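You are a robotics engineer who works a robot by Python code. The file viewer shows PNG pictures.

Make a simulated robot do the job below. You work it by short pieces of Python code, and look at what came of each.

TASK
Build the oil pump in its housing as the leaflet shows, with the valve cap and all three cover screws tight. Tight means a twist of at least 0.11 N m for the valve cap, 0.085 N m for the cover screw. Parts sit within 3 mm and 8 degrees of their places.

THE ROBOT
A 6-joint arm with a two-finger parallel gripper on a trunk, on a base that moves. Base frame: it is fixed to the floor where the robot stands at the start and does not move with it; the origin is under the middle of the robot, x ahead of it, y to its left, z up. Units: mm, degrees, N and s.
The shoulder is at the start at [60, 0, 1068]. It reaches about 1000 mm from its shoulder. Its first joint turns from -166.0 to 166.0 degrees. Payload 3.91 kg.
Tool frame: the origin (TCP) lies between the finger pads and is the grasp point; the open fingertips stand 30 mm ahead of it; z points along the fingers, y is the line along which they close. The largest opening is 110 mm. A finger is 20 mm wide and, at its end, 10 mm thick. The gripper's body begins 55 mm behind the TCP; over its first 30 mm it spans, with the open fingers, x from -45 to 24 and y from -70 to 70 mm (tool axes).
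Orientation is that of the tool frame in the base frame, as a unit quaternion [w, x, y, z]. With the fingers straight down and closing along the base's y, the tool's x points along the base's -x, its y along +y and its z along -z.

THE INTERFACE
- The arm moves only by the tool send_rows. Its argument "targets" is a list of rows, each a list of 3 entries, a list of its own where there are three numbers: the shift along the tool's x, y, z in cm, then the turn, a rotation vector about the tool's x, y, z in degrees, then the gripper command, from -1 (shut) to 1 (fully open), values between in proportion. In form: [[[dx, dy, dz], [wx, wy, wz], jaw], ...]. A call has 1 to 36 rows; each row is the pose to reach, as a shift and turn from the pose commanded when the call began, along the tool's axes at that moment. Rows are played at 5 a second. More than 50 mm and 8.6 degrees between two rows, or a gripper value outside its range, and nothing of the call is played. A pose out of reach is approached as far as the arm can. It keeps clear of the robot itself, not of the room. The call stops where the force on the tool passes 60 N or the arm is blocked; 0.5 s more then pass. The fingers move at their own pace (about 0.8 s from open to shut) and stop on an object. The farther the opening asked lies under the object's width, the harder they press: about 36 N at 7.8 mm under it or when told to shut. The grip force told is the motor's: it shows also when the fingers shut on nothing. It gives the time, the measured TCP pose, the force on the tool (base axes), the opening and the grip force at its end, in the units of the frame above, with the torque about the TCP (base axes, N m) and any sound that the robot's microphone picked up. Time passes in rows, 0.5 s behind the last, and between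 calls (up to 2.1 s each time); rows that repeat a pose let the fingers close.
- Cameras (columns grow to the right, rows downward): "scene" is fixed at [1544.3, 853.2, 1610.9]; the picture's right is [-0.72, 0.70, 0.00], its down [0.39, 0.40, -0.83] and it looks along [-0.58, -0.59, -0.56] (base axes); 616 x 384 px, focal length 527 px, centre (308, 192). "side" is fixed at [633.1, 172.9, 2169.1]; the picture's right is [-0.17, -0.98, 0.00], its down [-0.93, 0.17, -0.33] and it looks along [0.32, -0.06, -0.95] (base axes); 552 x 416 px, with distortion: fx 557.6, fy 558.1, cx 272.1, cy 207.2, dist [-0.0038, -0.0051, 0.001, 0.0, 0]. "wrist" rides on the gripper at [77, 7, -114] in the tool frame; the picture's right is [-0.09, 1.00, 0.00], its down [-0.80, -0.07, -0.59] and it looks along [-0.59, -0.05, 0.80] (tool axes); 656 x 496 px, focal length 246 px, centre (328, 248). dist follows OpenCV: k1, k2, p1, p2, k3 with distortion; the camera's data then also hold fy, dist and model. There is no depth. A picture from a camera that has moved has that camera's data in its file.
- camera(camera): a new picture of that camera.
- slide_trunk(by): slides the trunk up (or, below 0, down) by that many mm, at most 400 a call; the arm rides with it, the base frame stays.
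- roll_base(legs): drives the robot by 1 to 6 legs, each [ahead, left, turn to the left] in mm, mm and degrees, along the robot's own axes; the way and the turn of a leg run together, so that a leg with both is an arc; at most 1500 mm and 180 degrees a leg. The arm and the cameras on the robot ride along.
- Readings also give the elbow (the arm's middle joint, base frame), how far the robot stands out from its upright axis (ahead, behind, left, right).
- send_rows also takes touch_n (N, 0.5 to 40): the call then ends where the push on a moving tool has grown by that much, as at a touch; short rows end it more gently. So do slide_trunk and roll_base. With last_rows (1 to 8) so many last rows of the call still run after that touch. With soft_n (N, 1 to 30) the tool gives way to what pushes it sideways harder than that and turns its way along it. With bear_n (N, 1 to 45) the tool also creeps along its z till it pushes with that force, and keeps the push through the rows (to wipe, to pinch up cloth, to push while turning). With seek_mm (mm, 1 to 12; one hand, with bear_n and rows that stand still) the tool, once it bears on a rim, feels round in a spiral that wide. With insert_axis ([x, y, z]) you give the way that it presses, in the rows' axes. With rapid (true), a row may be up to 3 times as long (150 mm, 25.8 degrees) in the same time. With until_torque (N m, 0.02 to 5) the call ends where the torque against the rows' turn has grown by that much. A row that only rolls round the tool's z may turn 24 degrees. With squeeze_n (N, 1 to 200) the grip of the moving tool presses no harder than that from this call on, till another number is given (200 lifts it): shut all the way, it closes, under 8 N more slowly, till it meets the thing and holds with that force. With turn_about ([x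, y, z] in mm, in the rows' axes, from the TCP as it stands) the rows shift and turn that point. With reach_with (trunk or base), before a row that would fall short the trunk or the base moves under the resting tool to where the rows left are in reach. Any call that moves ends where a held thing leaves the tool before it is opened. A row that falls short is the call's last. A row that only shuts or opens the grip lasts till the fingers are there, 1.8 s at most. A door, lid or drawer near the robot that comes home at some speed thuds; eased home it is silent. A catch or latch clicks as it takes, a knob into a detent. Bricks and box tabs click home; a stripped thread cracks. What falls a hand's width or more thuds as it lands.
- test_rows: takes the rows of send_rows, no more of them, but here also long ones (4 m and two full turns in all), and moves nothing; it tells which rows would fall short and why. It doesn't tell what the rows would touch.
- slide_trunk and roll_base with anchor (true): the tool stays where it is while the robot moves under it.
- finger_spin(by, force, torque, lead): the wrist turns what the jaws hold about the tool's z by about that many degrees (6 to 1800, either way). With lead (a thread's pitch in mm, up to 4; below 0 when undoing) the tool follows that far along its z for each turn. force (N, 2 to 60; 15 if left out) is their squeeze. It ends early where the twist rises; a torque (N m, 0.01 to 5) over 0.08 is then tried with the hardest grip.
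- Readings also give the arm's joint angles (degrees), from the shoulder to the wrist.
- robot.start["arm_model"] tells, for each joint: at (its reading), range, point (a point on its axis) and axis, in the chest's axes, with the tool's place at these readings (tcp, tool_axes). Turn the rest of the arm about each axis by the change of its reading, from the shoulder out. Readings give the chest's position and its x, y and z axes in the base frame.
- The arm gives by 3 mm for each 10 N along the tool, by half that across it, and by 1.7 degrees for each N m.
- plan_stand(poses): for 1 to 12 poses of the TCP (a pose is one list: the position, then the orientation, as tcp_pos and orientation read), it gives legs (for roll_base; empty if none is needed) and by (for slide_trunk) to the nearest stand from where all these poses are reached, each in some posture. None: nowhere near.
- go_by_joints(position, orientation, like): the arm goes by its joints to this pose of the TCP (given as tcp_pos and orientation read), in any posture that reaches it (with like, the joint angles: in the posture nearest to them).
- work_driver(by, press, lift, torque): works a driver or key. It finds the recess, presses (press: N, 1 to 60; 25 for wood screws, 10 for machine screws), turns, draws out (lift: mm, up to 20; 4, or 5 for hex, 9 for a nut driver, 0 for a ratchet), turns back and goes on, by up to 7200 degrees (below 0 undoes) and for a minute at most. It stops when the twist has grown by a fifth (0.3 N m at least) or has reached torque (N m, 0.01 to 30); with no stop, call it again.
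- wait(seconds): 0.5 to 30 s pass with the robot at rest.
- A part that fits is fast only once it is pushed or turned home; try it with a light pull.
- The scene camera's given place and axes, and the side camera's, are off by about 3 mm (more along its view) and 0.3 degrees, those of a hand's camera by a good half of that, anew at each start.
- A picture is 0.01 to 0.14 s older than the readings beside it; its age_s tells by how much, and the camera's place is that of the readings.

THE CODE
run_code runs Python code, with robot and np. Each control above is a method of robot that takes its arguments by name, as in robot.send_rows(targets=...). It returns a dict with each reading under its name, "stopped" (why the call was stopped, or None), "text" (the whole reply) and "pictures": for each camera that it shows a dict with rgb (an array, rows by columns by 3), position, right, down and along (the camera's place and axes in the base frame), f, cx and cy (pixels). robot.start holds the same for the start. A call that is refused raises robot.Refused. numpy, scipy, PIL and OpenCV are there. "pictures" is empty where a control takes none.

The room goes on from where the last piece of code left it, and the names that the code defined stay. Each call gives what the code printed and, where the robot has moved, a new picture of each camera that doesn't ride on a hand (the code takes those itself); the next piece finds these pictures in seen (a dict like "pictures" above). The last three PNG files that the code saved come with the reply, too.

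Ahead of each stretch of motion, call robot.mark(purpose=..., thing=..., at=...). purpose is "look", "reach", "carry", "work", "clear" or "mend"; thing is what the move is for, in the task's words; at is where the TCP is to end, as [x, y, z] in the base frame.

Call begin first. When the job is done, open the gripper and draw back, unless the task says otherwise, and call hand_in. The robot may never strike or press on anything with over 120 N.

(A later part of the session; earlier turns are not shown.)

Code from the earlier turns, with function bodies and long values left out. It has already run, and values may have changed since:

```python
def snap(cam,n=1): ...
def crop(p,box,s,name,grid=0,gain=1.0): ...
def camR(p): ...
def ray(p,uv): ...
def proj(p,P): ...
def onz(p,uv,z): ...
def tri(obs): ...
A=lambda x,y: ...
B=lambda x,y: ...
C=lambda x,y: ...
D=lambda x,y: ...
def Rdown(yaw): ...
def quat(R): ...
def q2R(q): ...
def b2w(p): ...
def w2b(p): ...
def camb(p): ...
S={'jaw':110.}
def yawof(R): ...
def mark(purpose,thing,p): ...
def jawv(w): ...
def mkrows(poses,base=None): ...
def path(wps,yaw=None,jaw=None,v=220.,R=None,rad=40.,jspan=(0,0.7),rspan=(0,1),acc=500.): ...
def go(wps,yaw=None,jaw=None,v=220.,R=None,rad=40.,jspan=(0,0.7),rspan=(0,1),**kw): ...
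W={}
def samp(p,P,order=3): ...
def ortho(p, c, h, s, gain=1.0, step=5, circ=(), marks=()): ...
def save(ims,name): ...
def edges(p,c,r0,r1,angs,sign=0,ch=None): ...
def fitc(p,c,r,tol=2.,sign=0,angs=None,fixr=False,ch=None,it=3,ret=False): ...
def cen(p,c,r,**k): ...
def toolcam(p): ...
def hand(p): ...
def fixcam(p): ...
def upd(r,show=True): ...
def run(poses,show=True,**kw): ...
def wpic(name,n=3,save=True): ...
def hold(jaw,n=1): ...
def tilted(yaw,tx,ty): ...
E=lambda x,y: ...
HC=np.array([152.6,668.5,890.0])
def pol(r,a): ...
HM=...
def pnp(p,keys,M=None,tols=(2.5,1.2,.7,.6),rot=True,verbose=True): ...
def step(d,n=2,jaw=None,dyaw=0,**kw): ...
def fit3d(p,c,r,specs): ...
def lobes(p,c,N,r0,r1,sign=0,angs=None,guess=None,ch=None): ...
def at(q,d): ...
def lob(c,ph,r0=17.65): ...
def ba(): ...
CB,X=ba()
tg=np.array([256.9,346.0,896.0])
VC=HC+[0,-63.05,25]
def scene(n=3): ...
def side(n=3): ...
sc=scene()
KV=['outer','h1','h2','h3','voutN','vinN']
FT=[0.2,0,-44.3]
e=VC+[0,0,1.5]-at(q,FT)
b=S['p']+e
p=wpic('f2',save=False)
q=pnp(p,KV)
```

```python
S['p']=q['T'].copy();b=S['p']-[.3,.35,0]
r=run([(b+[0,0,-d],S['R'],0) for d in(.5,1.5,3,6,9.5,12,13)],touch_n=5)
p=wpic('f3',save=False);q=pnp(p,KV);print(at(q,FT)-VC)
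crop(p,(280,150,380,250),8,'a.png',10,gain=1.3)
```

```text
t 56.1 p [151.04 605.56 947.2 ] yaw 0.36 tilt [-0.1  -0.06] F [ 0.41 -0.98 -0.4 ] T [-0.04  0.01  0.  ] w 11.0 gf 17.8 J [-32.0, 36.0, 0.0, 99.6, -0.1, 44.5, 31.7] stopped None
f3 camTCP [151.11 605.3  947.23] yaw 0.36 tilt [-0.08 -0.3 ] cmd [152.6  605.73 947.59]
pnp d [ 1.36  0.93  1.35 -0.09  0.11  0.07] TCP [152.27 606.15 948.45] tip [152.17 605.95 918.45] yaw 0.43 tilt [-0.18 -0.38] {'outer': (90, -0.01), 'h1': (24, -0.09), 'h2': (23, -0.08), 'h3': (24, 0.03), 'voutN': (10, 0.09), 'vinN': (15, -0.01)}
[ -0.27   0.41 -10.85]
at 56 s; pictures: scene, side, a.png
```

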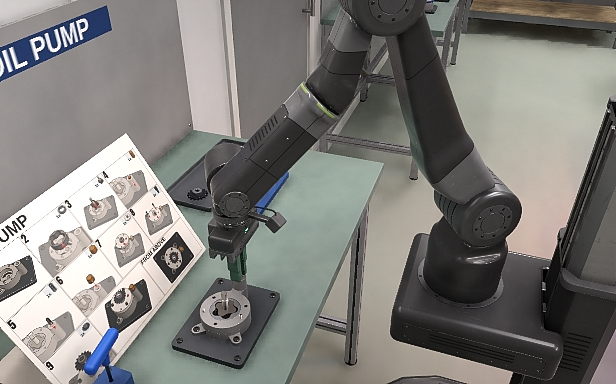

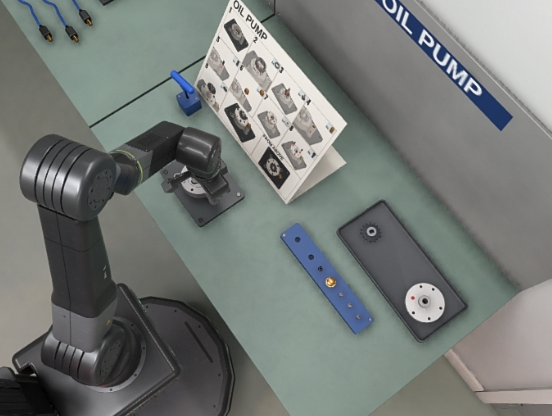

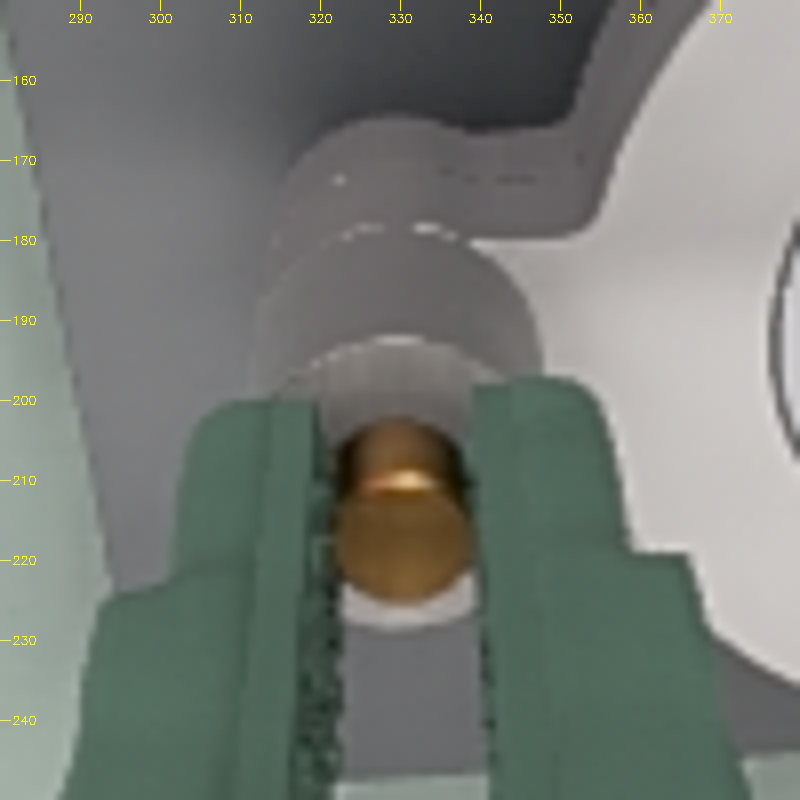

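```python
S['p']=q['T'].copy()
mark('clear','valve piston',S['p']+[0,0,14])
run(hold(22,2)+path([S['p']+[0,0,14]],jaw=22,v=100))
p=wpic('f4',save=False);q=pnp(p,KV);S['p']=q['T'].copy()
a_=ortho(q,VC,18,20,1.8)
mark('reach','valve spring',[257,309.7,897])
go([[185,520,965],[257,316,940],[257,309.7,912]],yaw=0,rad=50)
p=wpic('g1')
ZS=861.3
SM={}
q=CB['e1']
for nm,c,r_ in(('hs',[257.2,400.1,ZS],6.8),):
    o=fitc(q,c,r_,1.5,1);print(nm,o);SM[nm]=(np.r_[o[:2],ZS],o[2],1,np.r_[0:360:10])
for nm,c,r_ in(('hs',[257.2,400.1,ZS],6.8),('hp',[257.2,346,ZS],6.8)):
    print(nm,fitc(p,c,r_,2.5,1))
save([a_,ortho(p,[257,309.7,872.5],18,20,1.5)],'a.png')
```

```text
t 57.6 p [151.22 606.59 960.2 ] yaw 0.51 tilt [-0.04 -0.16] F [-0.09 -0.4   0.1 ] T [-0.01 -0.05 -0.01] w 21.8 gf 0.0 J [-32.2, 34.4, 0.0, 99.1, -0.1, 46.7, 31.8] stopped None
f4 camTCP [150.93 606.3  961.78] yaw 0.40 tilt [-0.19 -0.31] cmd [152.27 606.15 962.45]
pnp d [ 0.58  0.83  0.16 -0.02 -0.03 -0.05] TCP [151.57 607.02 961.99] tip [151.48 606.85 931.99] yaw 0.35 tilt [-0.16 -0.34] {'outer': (83, -0.02), 'h1': (21, -0.14), 'h2': (24, -0.06), 'h3': (24, -0.01), 'voutN': (21, 0.08), 'vinN': (21, -0.04)}
t 60.6 p [257.73 309.1  908.5 ] yaw 0.26 tilt [-0.1  -0.06] F [ 0.   -0.22 -0.3 ] T [-0.02 -0.    0.02] w 21.8 gf 0.0 J [6.6, 47.5, 0.0, 85.1, -0.2, 47.5, -6.8] stopped None
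g1 camTCP [258.07 307.95 908.7 ] yaw 0.40 tilt [-0.08 -0.14] cmd [257.  309.7 912. ]
hs [257.23 400.18   6.78   0.05]
hs [257.66 399.36   6.78   0.05]
hp [257.55 345.2    6.79   0.05]
at 61 s; pictures: scene, side, w.png, a.png
```

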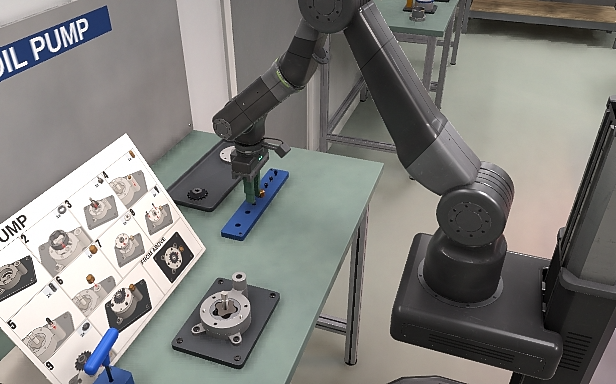

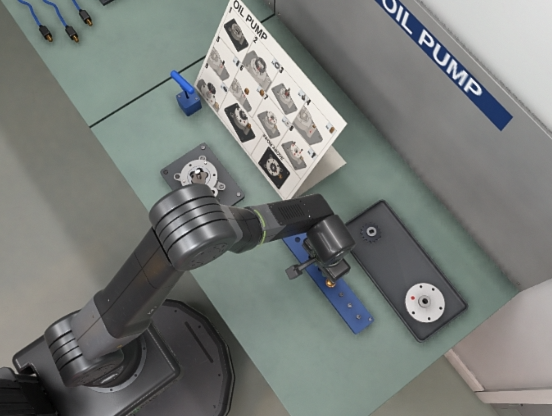

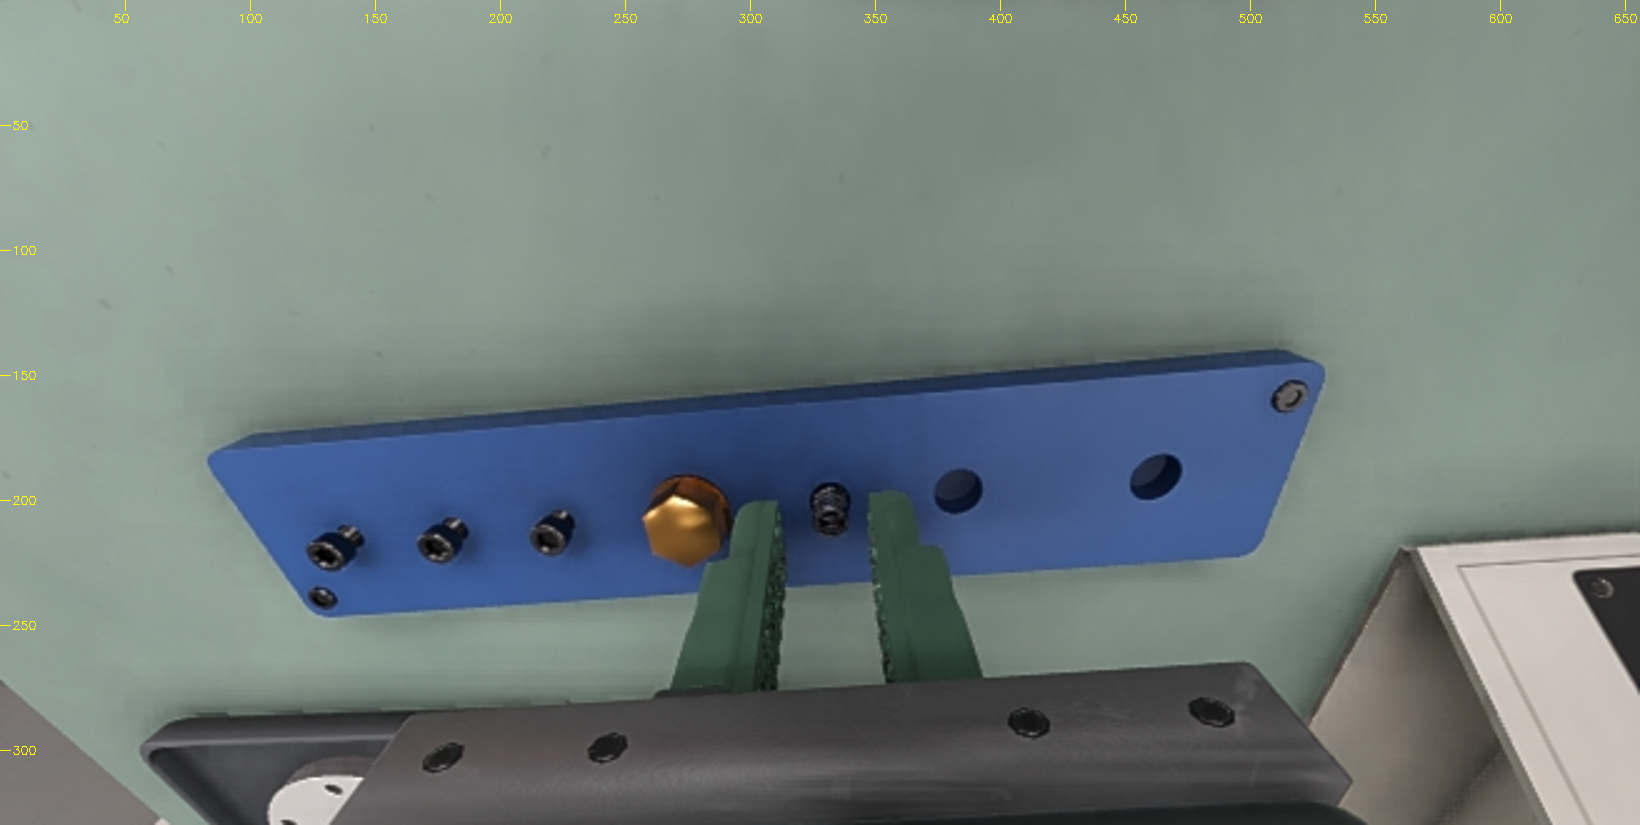

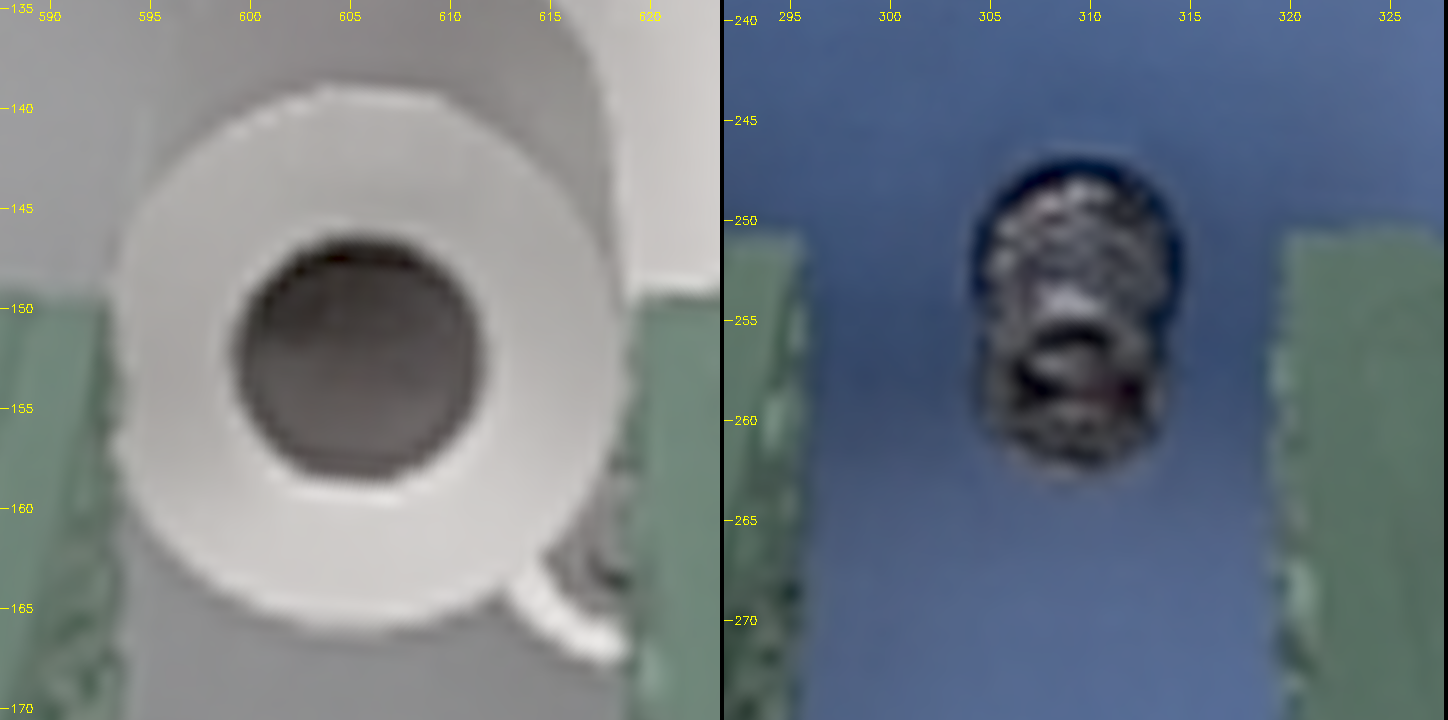

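```python
S['p']=p['T'].copy()
tg=np.array([257.6,309.3,896.8])
mark('reach','valve spring',tg)
r=run(path([tg],yaw=0,jaw=18,v=60)+[(tg,Rdown(0),0)],squeeze_n=14)
p=wpic('g2',save=False)
crop(p,(280,160,380,260),6,'a.png',10,gain=1.3)
if 6<r['grip_width']<11:
    mark('carry','valve spring',VC+[0,0,33])
    go([S['p']+[0,0,62],VC+[8,-20,78],VC+[0,0,68],VC+[0,0,49]],yaw=0,rad=30)
    p=wpic('g3',save=False);q=pnp(p,KV);print(at(q,FT)-VC)
    crop(p,(280,150,380,250),8,'b.png',10,gain=1.3)
```

```text
t 62.1 p [256.65 311.65 898.  ] yaw 0.46 tilt [ 0.16 -0.04] F [ 0.41 -0.98  0.  ] T [-0.04 -0.    0.05] w 9.0 gf 18.7 J [6.4, 48.5, 0.0, 85.6, 0.1, 45.7, -6.9] stopped None
g2 camTCP [257.33 309.79 897.58] yaw 0.40 tilt [ 0.2  -0.04] cmd [257.6 309.3 896.8]
t 65.5 p [150.72 606.5  966.4 ] yaw 0.46 tilt [ 0.32 -0.07] F [ 0.09 -0.04 -0.4 ] T [0.   0.   0.03] w 9.0 gf 18.7 J [-32.1, 33.6, 0.0, 99.0, -0.1, 47.1, 31.7] stopped None
g3 camTCP [150.4  606.25 967.54] yaw 0.32 tilt [0.11 0.05] cmd [152.6  605.45 964.  ]
pnp d [ 1.35  0.54  0.1  -0.14  0.05  0.08] TCP [151.66 606.6  967.59] tip [151.69 606.55 937.59] yaw 0.39 tilt [ 0.06 -0.09] {'outer': (95, -0.01), 'h1': (24, -0.07), 'h2': (23, -0.05), 'h3': (24, 0.02), 'voutN': (29, 0.06), 'vinN': (21, -0.04)}
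[-0.69  1.08  8.29]
at 66 s; pictures: scene, side, a.png, b.png
```

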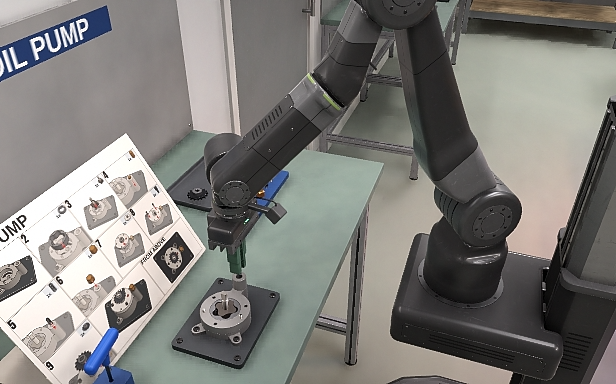

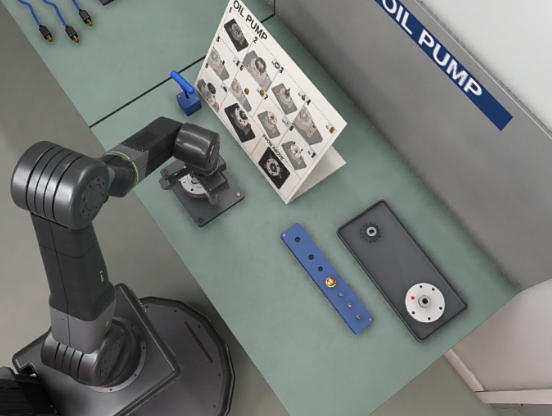

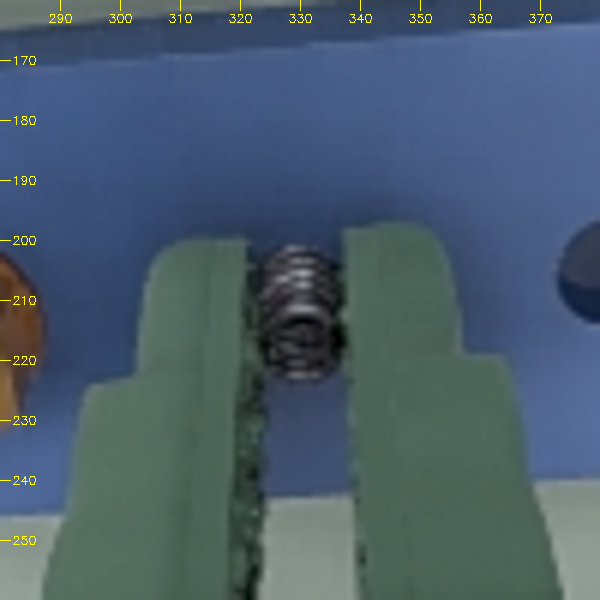

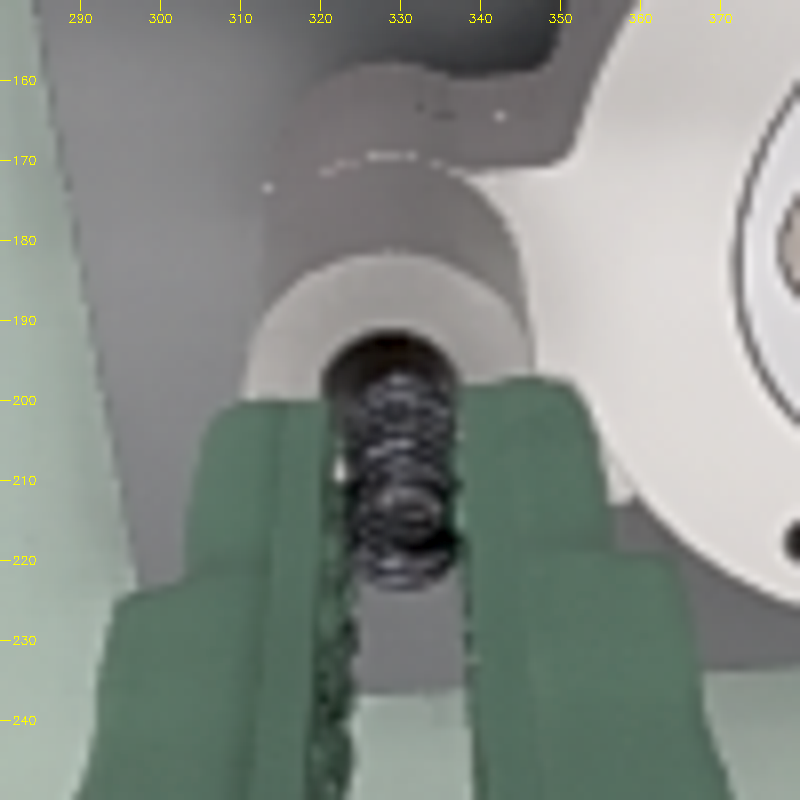

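```python
S['p']=q['T'].copy();b=S['p']+[1.0,-1.0,0]
r=run([(b+[0,0,-d],S['R'],0) for d in(2.5,6,9,12.5,16,18.5,20)],touch_n=4)
p=wpic('g4',save=False);q=pnp(p,KV);print(at(q,FT)-VC)
crop(p,(280,150,380,250),6,'a.png',10,gain=1.3)
if not r['stopped']:
    S['p']=q['T'].copy()
    mark('clear','valve spring',S['p']+[0,0,16])
    run(hold(30,2)+path([S['p']+[0,0,16]],jaw=30,v=100))
    p=wpic('g5',save=False);q=pnp(p,KV);S['p']=q['T'].copy()
    save([ortho(q,VC,18,20,1.8)],'b.png')
    sc=scene();crop(sc,(215,245,265,295),12,'c.png',5,gain=1.2)
```

```text
t 67.1 p [152.97 604.72 947.  ] yaw 0.46 tilt [ 0.16 -0.04] F [-0.09  1.16  0.9 ] T [-0.01 -0.   -0.01] w 9.0 gf 18.8 J [-31.8, 36.0, 0.0, 99.6, -0.1, 44.3, 31.5] stopped None
g4 camTCP [153.93 604.33 948.36] yaw 0.32 tilt [0.12 0.07] cmd [152.66 605.6  947.59]
pnp d [-0.35  1.39 -0.67 -0.18  0.05  0.12] TCP [153.49 605.53 947.64] tip [153.53 605.47 917.64] yaw 0.44 tilt [ 0.08 -0.11] {'outer': (90, -0.03), 'h1': (24, -0.06), 'h2': (24, -0.03), 'h3': (24, 0.02), 'voutN': (15, 0.07), 'vinN': (16, -0.02)}
[  1.15  -0.   -11.66]
t 68.8 p [152.71 603.29 961.  ] yaw 0.46 tilt [ 0.16 -0.04] F [ 0.85 -0.53 -0.4 ] T [0.   0.03 0.  ] w 30.0 gf 0.1 J [-31.8, 34.3, 0.0, 99.1, -0.1, 46.5, 31.4] stopped None
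g5 camTCP [153.73 604.51 962.68] yaw 0.44 tilt [ 0.13 -0.03] cmd [153.49 605.53 963.64]
pnp d [-0.29  0.61 -0.31 -0.08  0.05  0.04] TCP [153.35 605.02 962.31] tip [153.39 604.96 932.31] yaw 0.48 tilt [ 0.08 -0.11] {'outer': (80, -0.03), 'h1': (16, -0.04), 'h2': (21, -0.07), 'h3': (24, 0.02), 'voutN': (23, 0.11), 'vinN': (21, -0.09)}
at 69 s; pictures: scene, side, a.png, b.png, c.png
```

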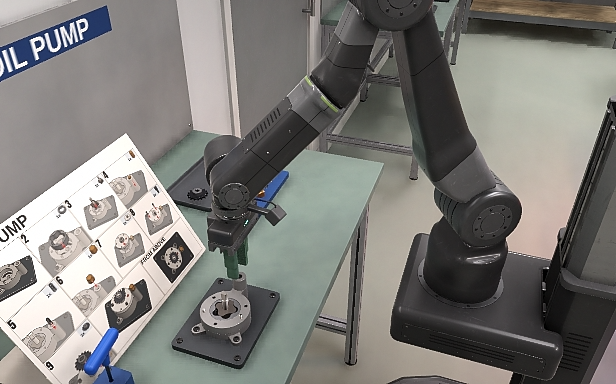

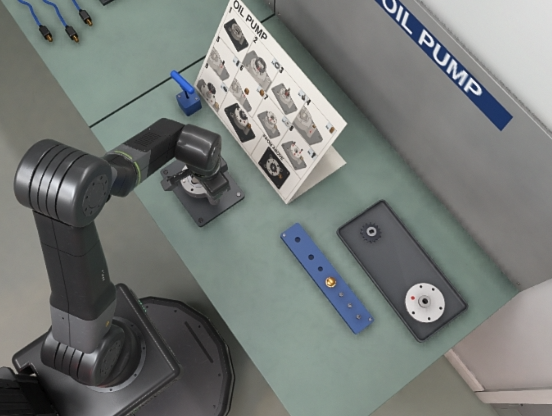

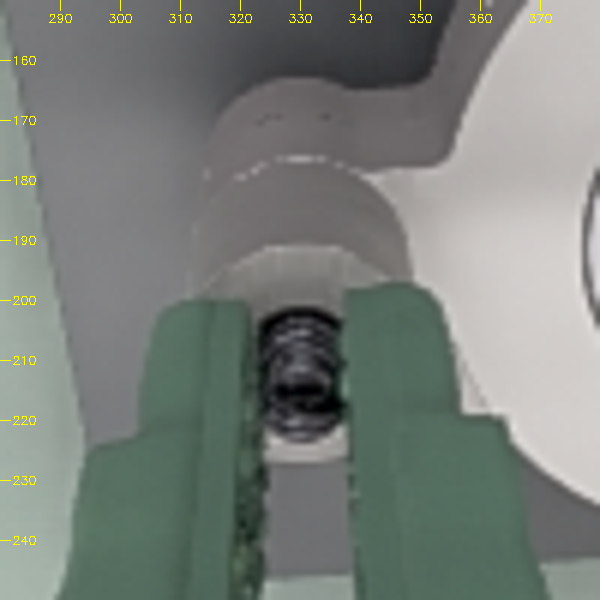

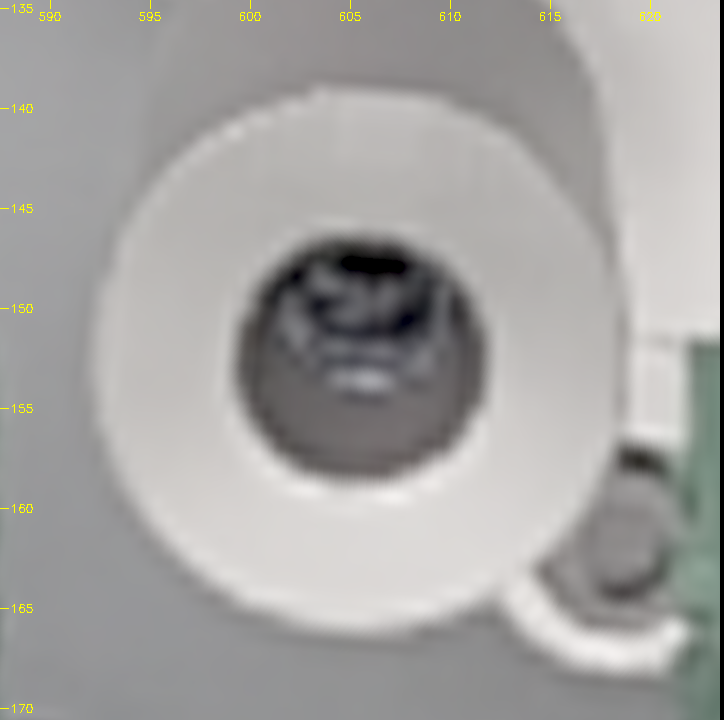

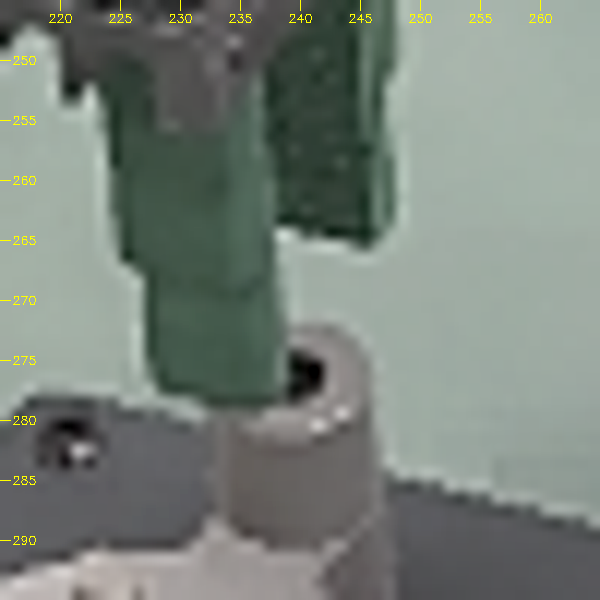

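```python
SM['hp']=(np.array([257.15,346.0,ZS]),6.78,1,np.r_[0:360:10])
qg=pnp(W['g1'],['hs','hp'],SM)
a_=ortho(qg,[257,269.3,872.5],18,20,1.3)
mark('reach','valve cap',[257,269.3,896])
go([[185,520,968],[257,276,942],[257,269.3,915]],yaw=-1,rad=50)
p=wpic('h1',save=False);q=pnp(p,['hs','hp'],SM)
print(fitc(q,[257.2,310,ZS],5.7,2,1,np.r_[30:200:8]))
save([a_,ortho(q,[257,269.3,872.5],18,20,1.3)],'a.png')
```

```text
pnp d [-0.43  0.76  0.04 -0.    0.    0.01] TCP [257.64 308.73 908.74] tip [257.59 308.66 878.74] yaw 0.41 tilt [-0.08 -0.14] {'hs': (36, -0.01), 'hp': (36, 0.01)}
t 72.0 p [257.25 268.85 914.2 ] yaw -0.57 tilt [ 0.02 -0.26] F [0.04 0.09 0.8 ] T [ 0.02  0.01 -0.02] w 30.0 gf 0.1 J [10.9, 47.8, 0.0, 83.0, -0.2, 49.1, -10.2] stopped None
h1 camTCP [257.91 269.03 914.45] yaw -0.47 tilt [ 0.09 -0.21] cmd [257.  269.3 915. ]
pnp d [-0.29  0.02  0.02 -0.   -0.01 -0.01] TCP [257.63 269.04 914.49] tip [257.68 268.93 884.49] yaw -0.48 tilt [ 0.1  -0.21] {'hs': (36, -0.0), 'hp': (36, -0.0)}
[257.18 309.93   5.78   0.04]
at 72 s; pictures: scene, side, a.png
```

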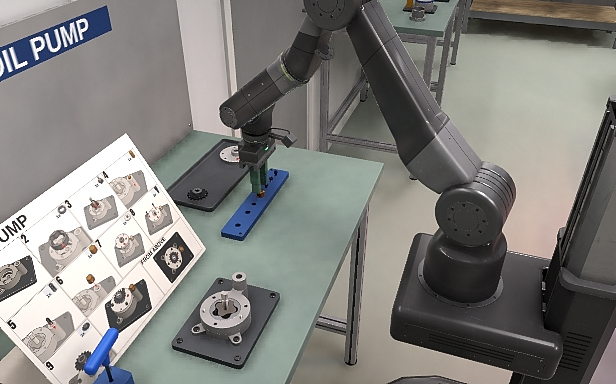

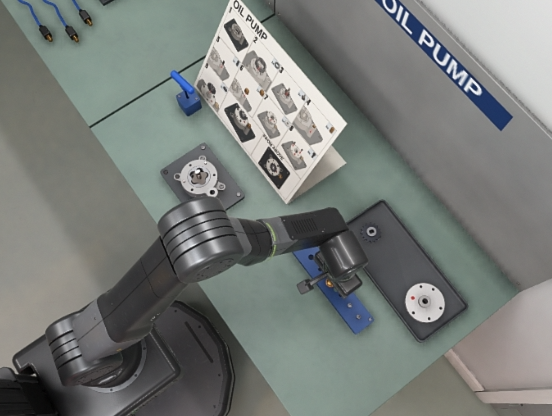

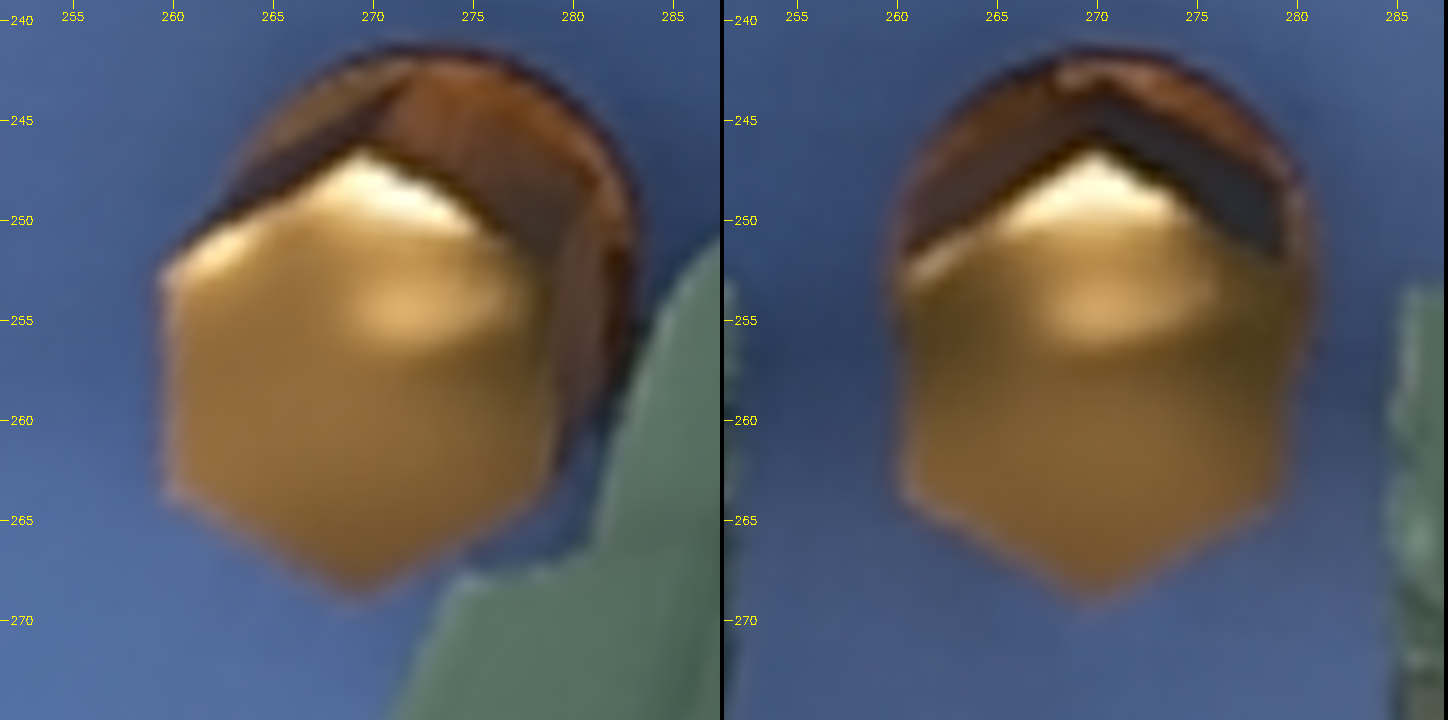

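```python
SM['hg']=(np.array([257.18,309.93,ZS]),5.78,1,np.r_[0:360:10])
S['p']=q['T'].copy()
tg=np.array([257.2,269.9,897.5])
mark('reach','valve cap',tg)
r=run(path([tg],yaw=0,jaw=27,v=60)+[(tg,Rdown(0),0)],squeeze_n=25)
p=wpic('h2',save=False);q=pnp(p,['hs','hp'],SM)
hexm=lambda c,af,a0=0:[np.array(c[:2])+pol(af/1.732,a0+60*k)[:2] for k in range(6)]
zc=874-q['T'][2];print(zc)
a_=ortho(hand(p),[0,0,zc],20,16,1.3,marks=hexm([0,0],19))
if 17<r['grip_width']<20:
    mark('carry','valve cap',VC+[0,0,40])
    go([S['p']+[0,0,62],VC+[8,-20,78],VC+[0,0,68],VC+[0,0,50]],yaw=0,rad=30)
    p=wpic('h3',save=False);q=pnp(p,KV);print(at(q,[0,0,zc-12.7])-VC)
    crop(p,(280,150,380,250),8,'b.png',10,gain=1.3)
    sc=scene();crop(sc,(215,245,265,295),12,'c.png',5,gain=1.2)
save([a_,ortho(hand(p),[0,0,zc],20,16,1.3,marks=hexm([0,0],19))],'a.png')
```

```text
t 73.6 p [256.88 271.04 897.9 ] yaw -0.15 tilt [-0.19 -0.12] F [ 0.35  0.94 -1.2 ] T [0.   0.   0.01] w 20.4 gf 23.3 J [10.7, 49.4, 0.0, 83.4, -0.2, 47.4, -10.6] stopped None
h2 camTCP [257.03 271.43 898.63] yaw -0.03 tilt [-0.28 -0.02] cmd [257.2 269.9 897.5]
pnp d [-0.46 -0.57 -0.74 -0.03 -0.01  0.02] TCP [256.6  270.83 897.91] tip [256.46 270.8  867.91] yaw -0.01 tilt [-0.27 -0.05] {'hs': (36, -0.03), 'hp': (36, -0.01)}
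-23.905200617113678
at 74 s; pictures: scene, side, a.png
```

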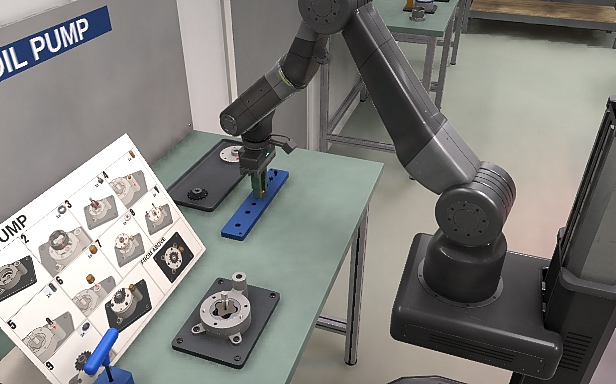

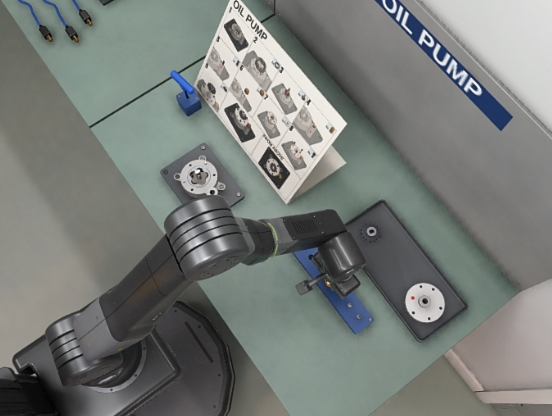

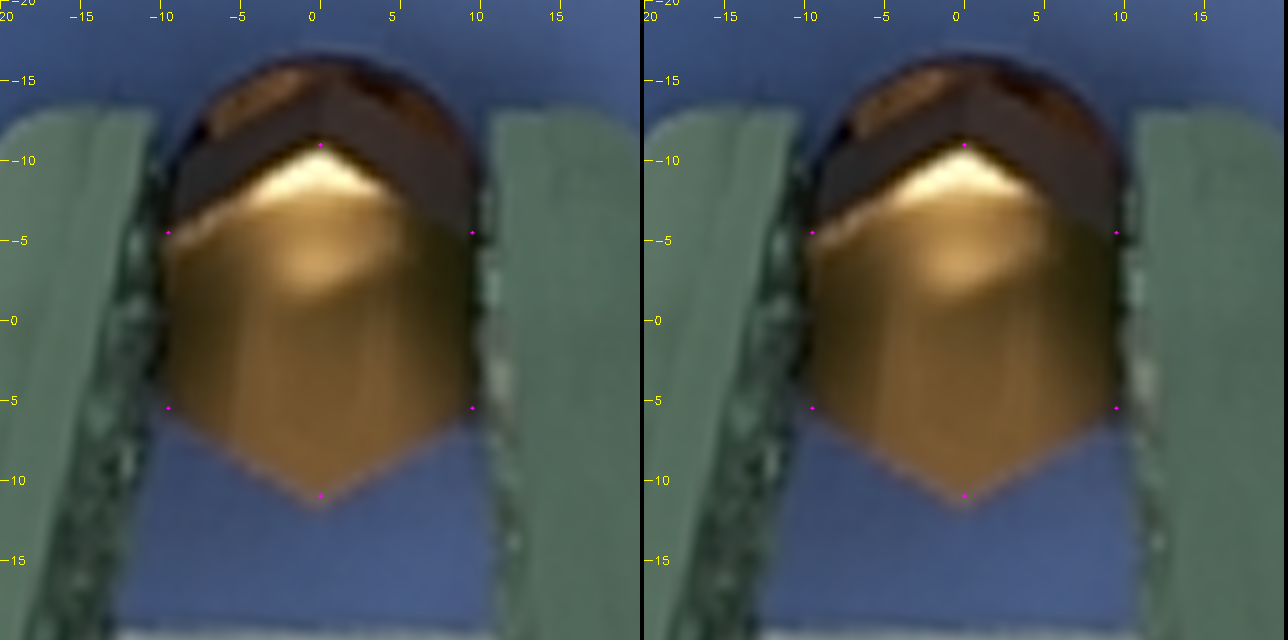

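```python
S['p']=q['T'].copy()
mark('carry','valve cap',VC+[0,0,40])
go([S['p']+[0,0,62],VC+[8,-20,78],VC+[-.5,0,68],VC+[-.5,0,49]],yaw=0,rad=30)
p=wpic('h3',save=False);q=pnp(p,KV);print(at(q,[.6,0,zc-12.7])-VC)
crop(p,(280,150,380,250),8,'b.png',10,gain=1.3)
sc=scene();crop(sc,(215,245,265,295),12,'c.png',5,gain=1.2)
save([ortho(hand(p),[0,0,zc],20,16,1.3,marks=hexm([0,0],19))],'a.png')
```

```text
t 77.0 p [151.27 604.67 963.3 ] yaw -0.15 tilt [-0.19 -0.12] F [-0.45 -0.   -0.4 ] T [ 0.02  0.01 -0.01] w 20.4 gf 23.3 J [-31.9, 34.1, 0.0, 99.1, 0.0, 47.0, 31.8] stopped None
h3 camTCP [149.96 604.36 963.6 ] yaw 0.04 tilt [-0.23 -0.07] cmd [152.1  605.45 964.  ]
pnp d [ 2.17  0.43  0.56 -0.14  0.15  0.07] TCP [151.84 604.61 963.97] tip [151.64 604.5  933.97] yaw 0.11 tilt [-0.38 -0.21] {'outer': (83, -0.01), 'h1': (23, -0.06), 'h2': (24, -0.07), 'h3': (24, 0.0), 'voutN': (22, 0.06), 'vinN': (7, 0.2)}
[-0.41 -0.97 12.37]
at 77 s; pictures: scene, side, b.png, c.png, a.png
```

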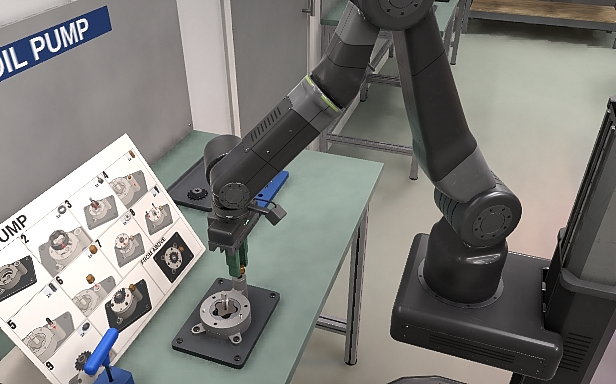

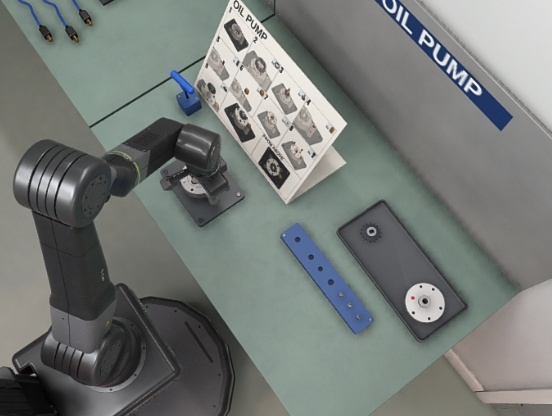

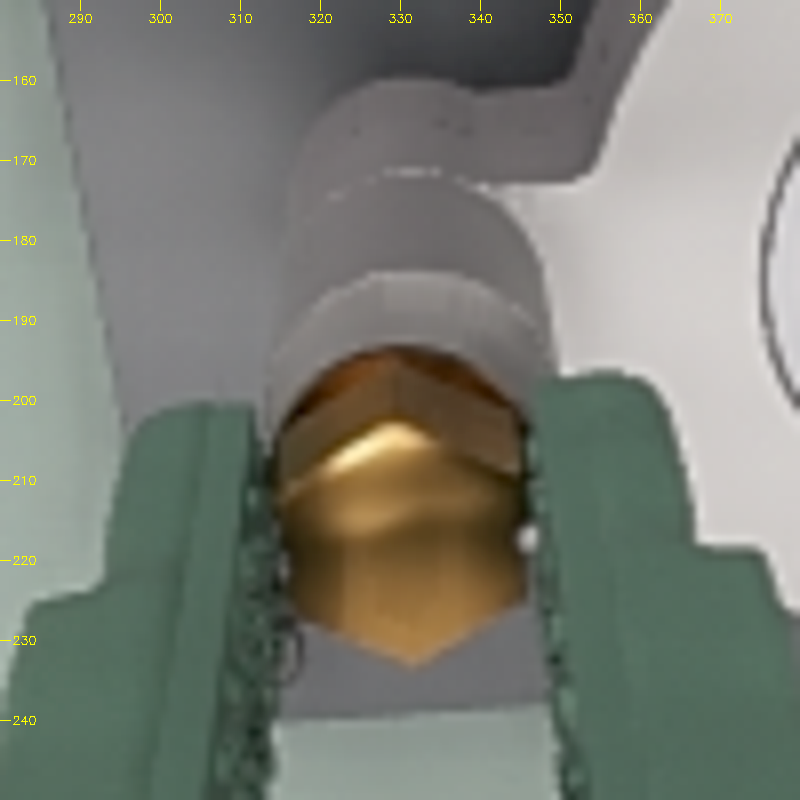

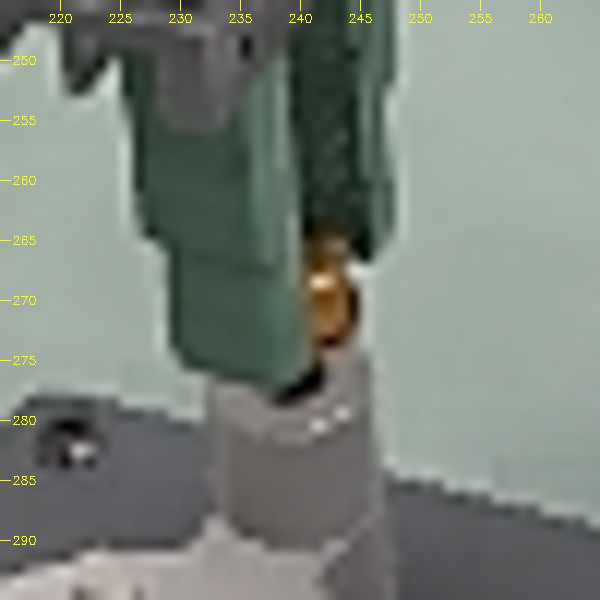

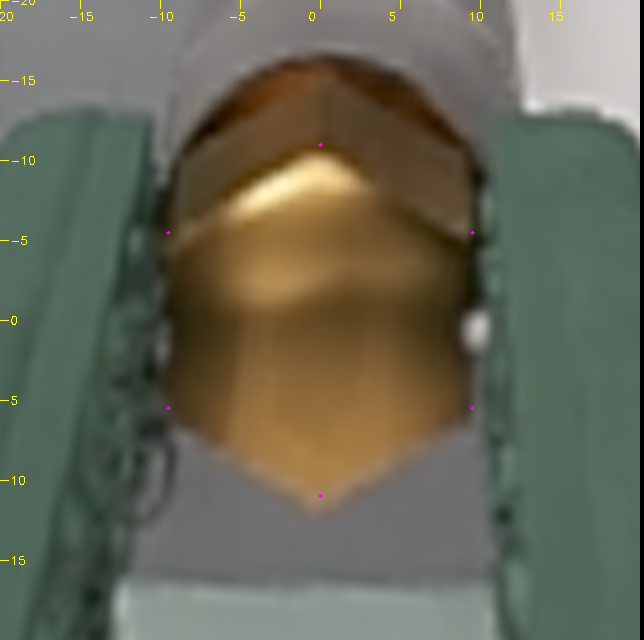

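```python
KV2=['outer','h1','h2','h3','voutN'];CF=[.6,0,zc-12.7]
S['p']=q['T'].copy()
step([.4,.85,-3],n=2)
p=wpic('h4',save=False);q=pnp(p,KV2);e=at(q,CF)-VC;print(e)
if np.hypot(*e[:2])<.8:
    S['p']=q['T'].copy();b=S['p']-[e[0]*.8,e[1]*.8,0]
    r=run([(b+[0,0,-d],S['R'],0) for d in(.7,2,3.5,5,6.5,8,9.5,11)],touch_n=5)
    p=wpic('h5',save=False);q=pnp(p,KV2);e=at(q,CF)-VC;print(e)
save([ortho(hand(p),[0,0,zc],20,16,1.3,marks=hexm([0,0],19))],'a.png')
```

```text
t 77.7 p [150.6  605.11 960.2 ] yaw -0.15 tilt [-0.19 -0.12] F [-0.45 -0.23  0.3 ] T [-0.02 -0.02 -0.02] w 20.4 gf 23.5 J [-31.9, 34.4, 0.0, 99.1, 0.0, 46.6, 31.9] stopped None
h4 camTCP [151.6  605.01 960.94] yaw 0.03 tilt [-0.13 -0.06] cmd [152.24 605.46 960.97]
pnp d [ 0.32  0.49  0.47 -0.18  0.11  0.09] TCP [151.71 605.26 961.28] tip [151.59 605.13 931.28] yaw 0.11 tilt [-0.24 -0.24] {'outer': (85, -0.01), 'h1': (22, -0.1), 'h2': (24, -0.03), 'h3': (24, 0.03), 'voutN': (14, 0.16)}
[-0.44 -0.35  9.67]
t 79.3 p [151.63 604.71 956.2 ] yaw -0.15 tilt [-0.13 -0.22] F [-0.4  -1.25 -1.2 ] T [-0.04 -0.02  0.02] w 20.4 gf 23.1 J [-32.0, 34.9, 0.0, 99.1, -0.1, 46.1, 32.0] stopped stopped in row 5: the force on the tool changed by as much as was asked; the commanded pose now lies on the row's line, as far along as the tool got
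   > stopped in row 5: the force on the tool changed by as much as was asked; the commanded pose now lies on the row's line, as far along as the tool got
   (resynced)
h5 camTCP [151.69 604.93 957.58] yaw -0.10 tilt [-0.18 -0.24] cmd [151.63 604.71 956.2 ]
pnp d [ 1.18  0.86  0.01 -0.14  0.13  0.16] TCP [152.64 605.73 957.44] tip [152.47 605.53 927.44] yaw 0.06 tilt [-0.31 -0.38] {'outer': (85, -0.01), 'h1': (24, -0.1), 'h2': (24, -0.04), 'h3': (24, 0.01), 'voutN': (14, 0.11)}
[0.44 0.03 5.84]
at 79 s; pictures: scene, side, a.png
```

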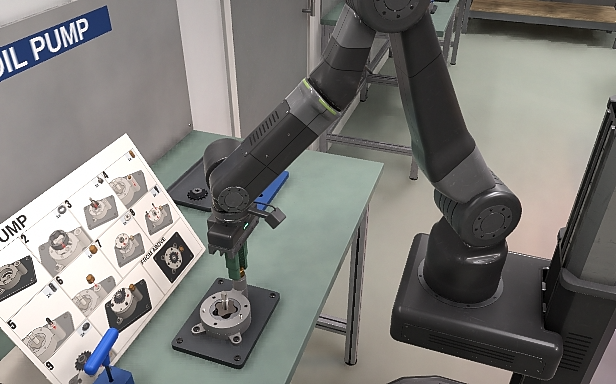

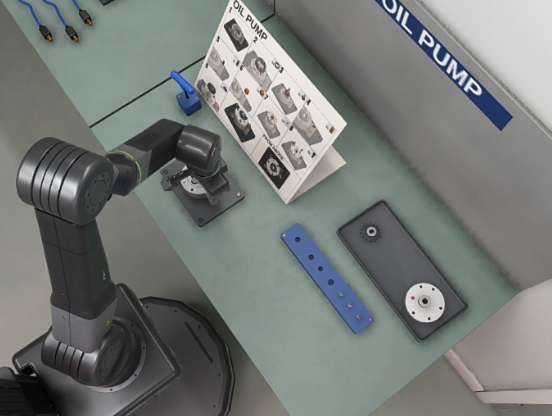

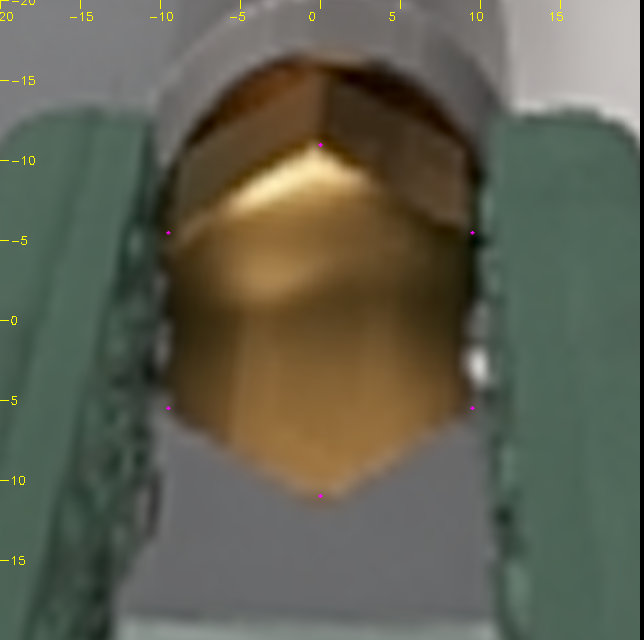

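```python
S['p']=q['T'].copy()
mark('work','valve cap',S['p']+[0,0,-5.8])
def spin(**k):
    z0=S['pm'].copy();r=upd(robot.finger_spin(**k));S['p']=S['pm'].copy();S['R']=Rdown(yawof(S['Rm']));S['jaw']=r['grip_width'];return r
spin(by=360,force=15,torque=0.15,lead=1.5)
p=wpic('h6',save=False);q=pnp(p,KV2)
crop(p,(250,130,450,280),6,'a.png',10,gain=1.3)
save([ortho(q,VC+[0,0,17],20,16,1.3,circ=[(*VC[:2],11)])],'b.png')
```

```text
t 97.1 p [151.57 606.41 955.  ] yaw 0.10 tilt [-0.01 -0.41] F [-0.81  0.4  -0.1 ] T [-0.    0.02  0.01] w 32.6 gf 0.1 J [-32.1, 35.2, 0.0, 99.3, -0.4, 45.7, 32.3] stopped None
   > mean force: [-0.61, -0.31, -0.37]
   > fingers rolled: 360.0
   > strokes: 4
h6 camTCP [152.43 605.53 954.57] yaw -0.02 tilt [-0.06 -0.38] cmd [151.57 606.41 955.  ]
pnp d [ 0.51  0.83  1.37 -0.14  0.13  0.16] TCP [152.7  606.3  955.77] tip [152.6  606.03 925.77] yaw 0.14 tilt [-0.19 -0.51] {'outer': (76, -0.01), 'h1': (3, 0.24), 'h2': (24, -0.04), 'h3': (24, 0.04), 'voutN': (10, 0.19)}
at 97 s; pictures: scene, side, a.png, b.png
```

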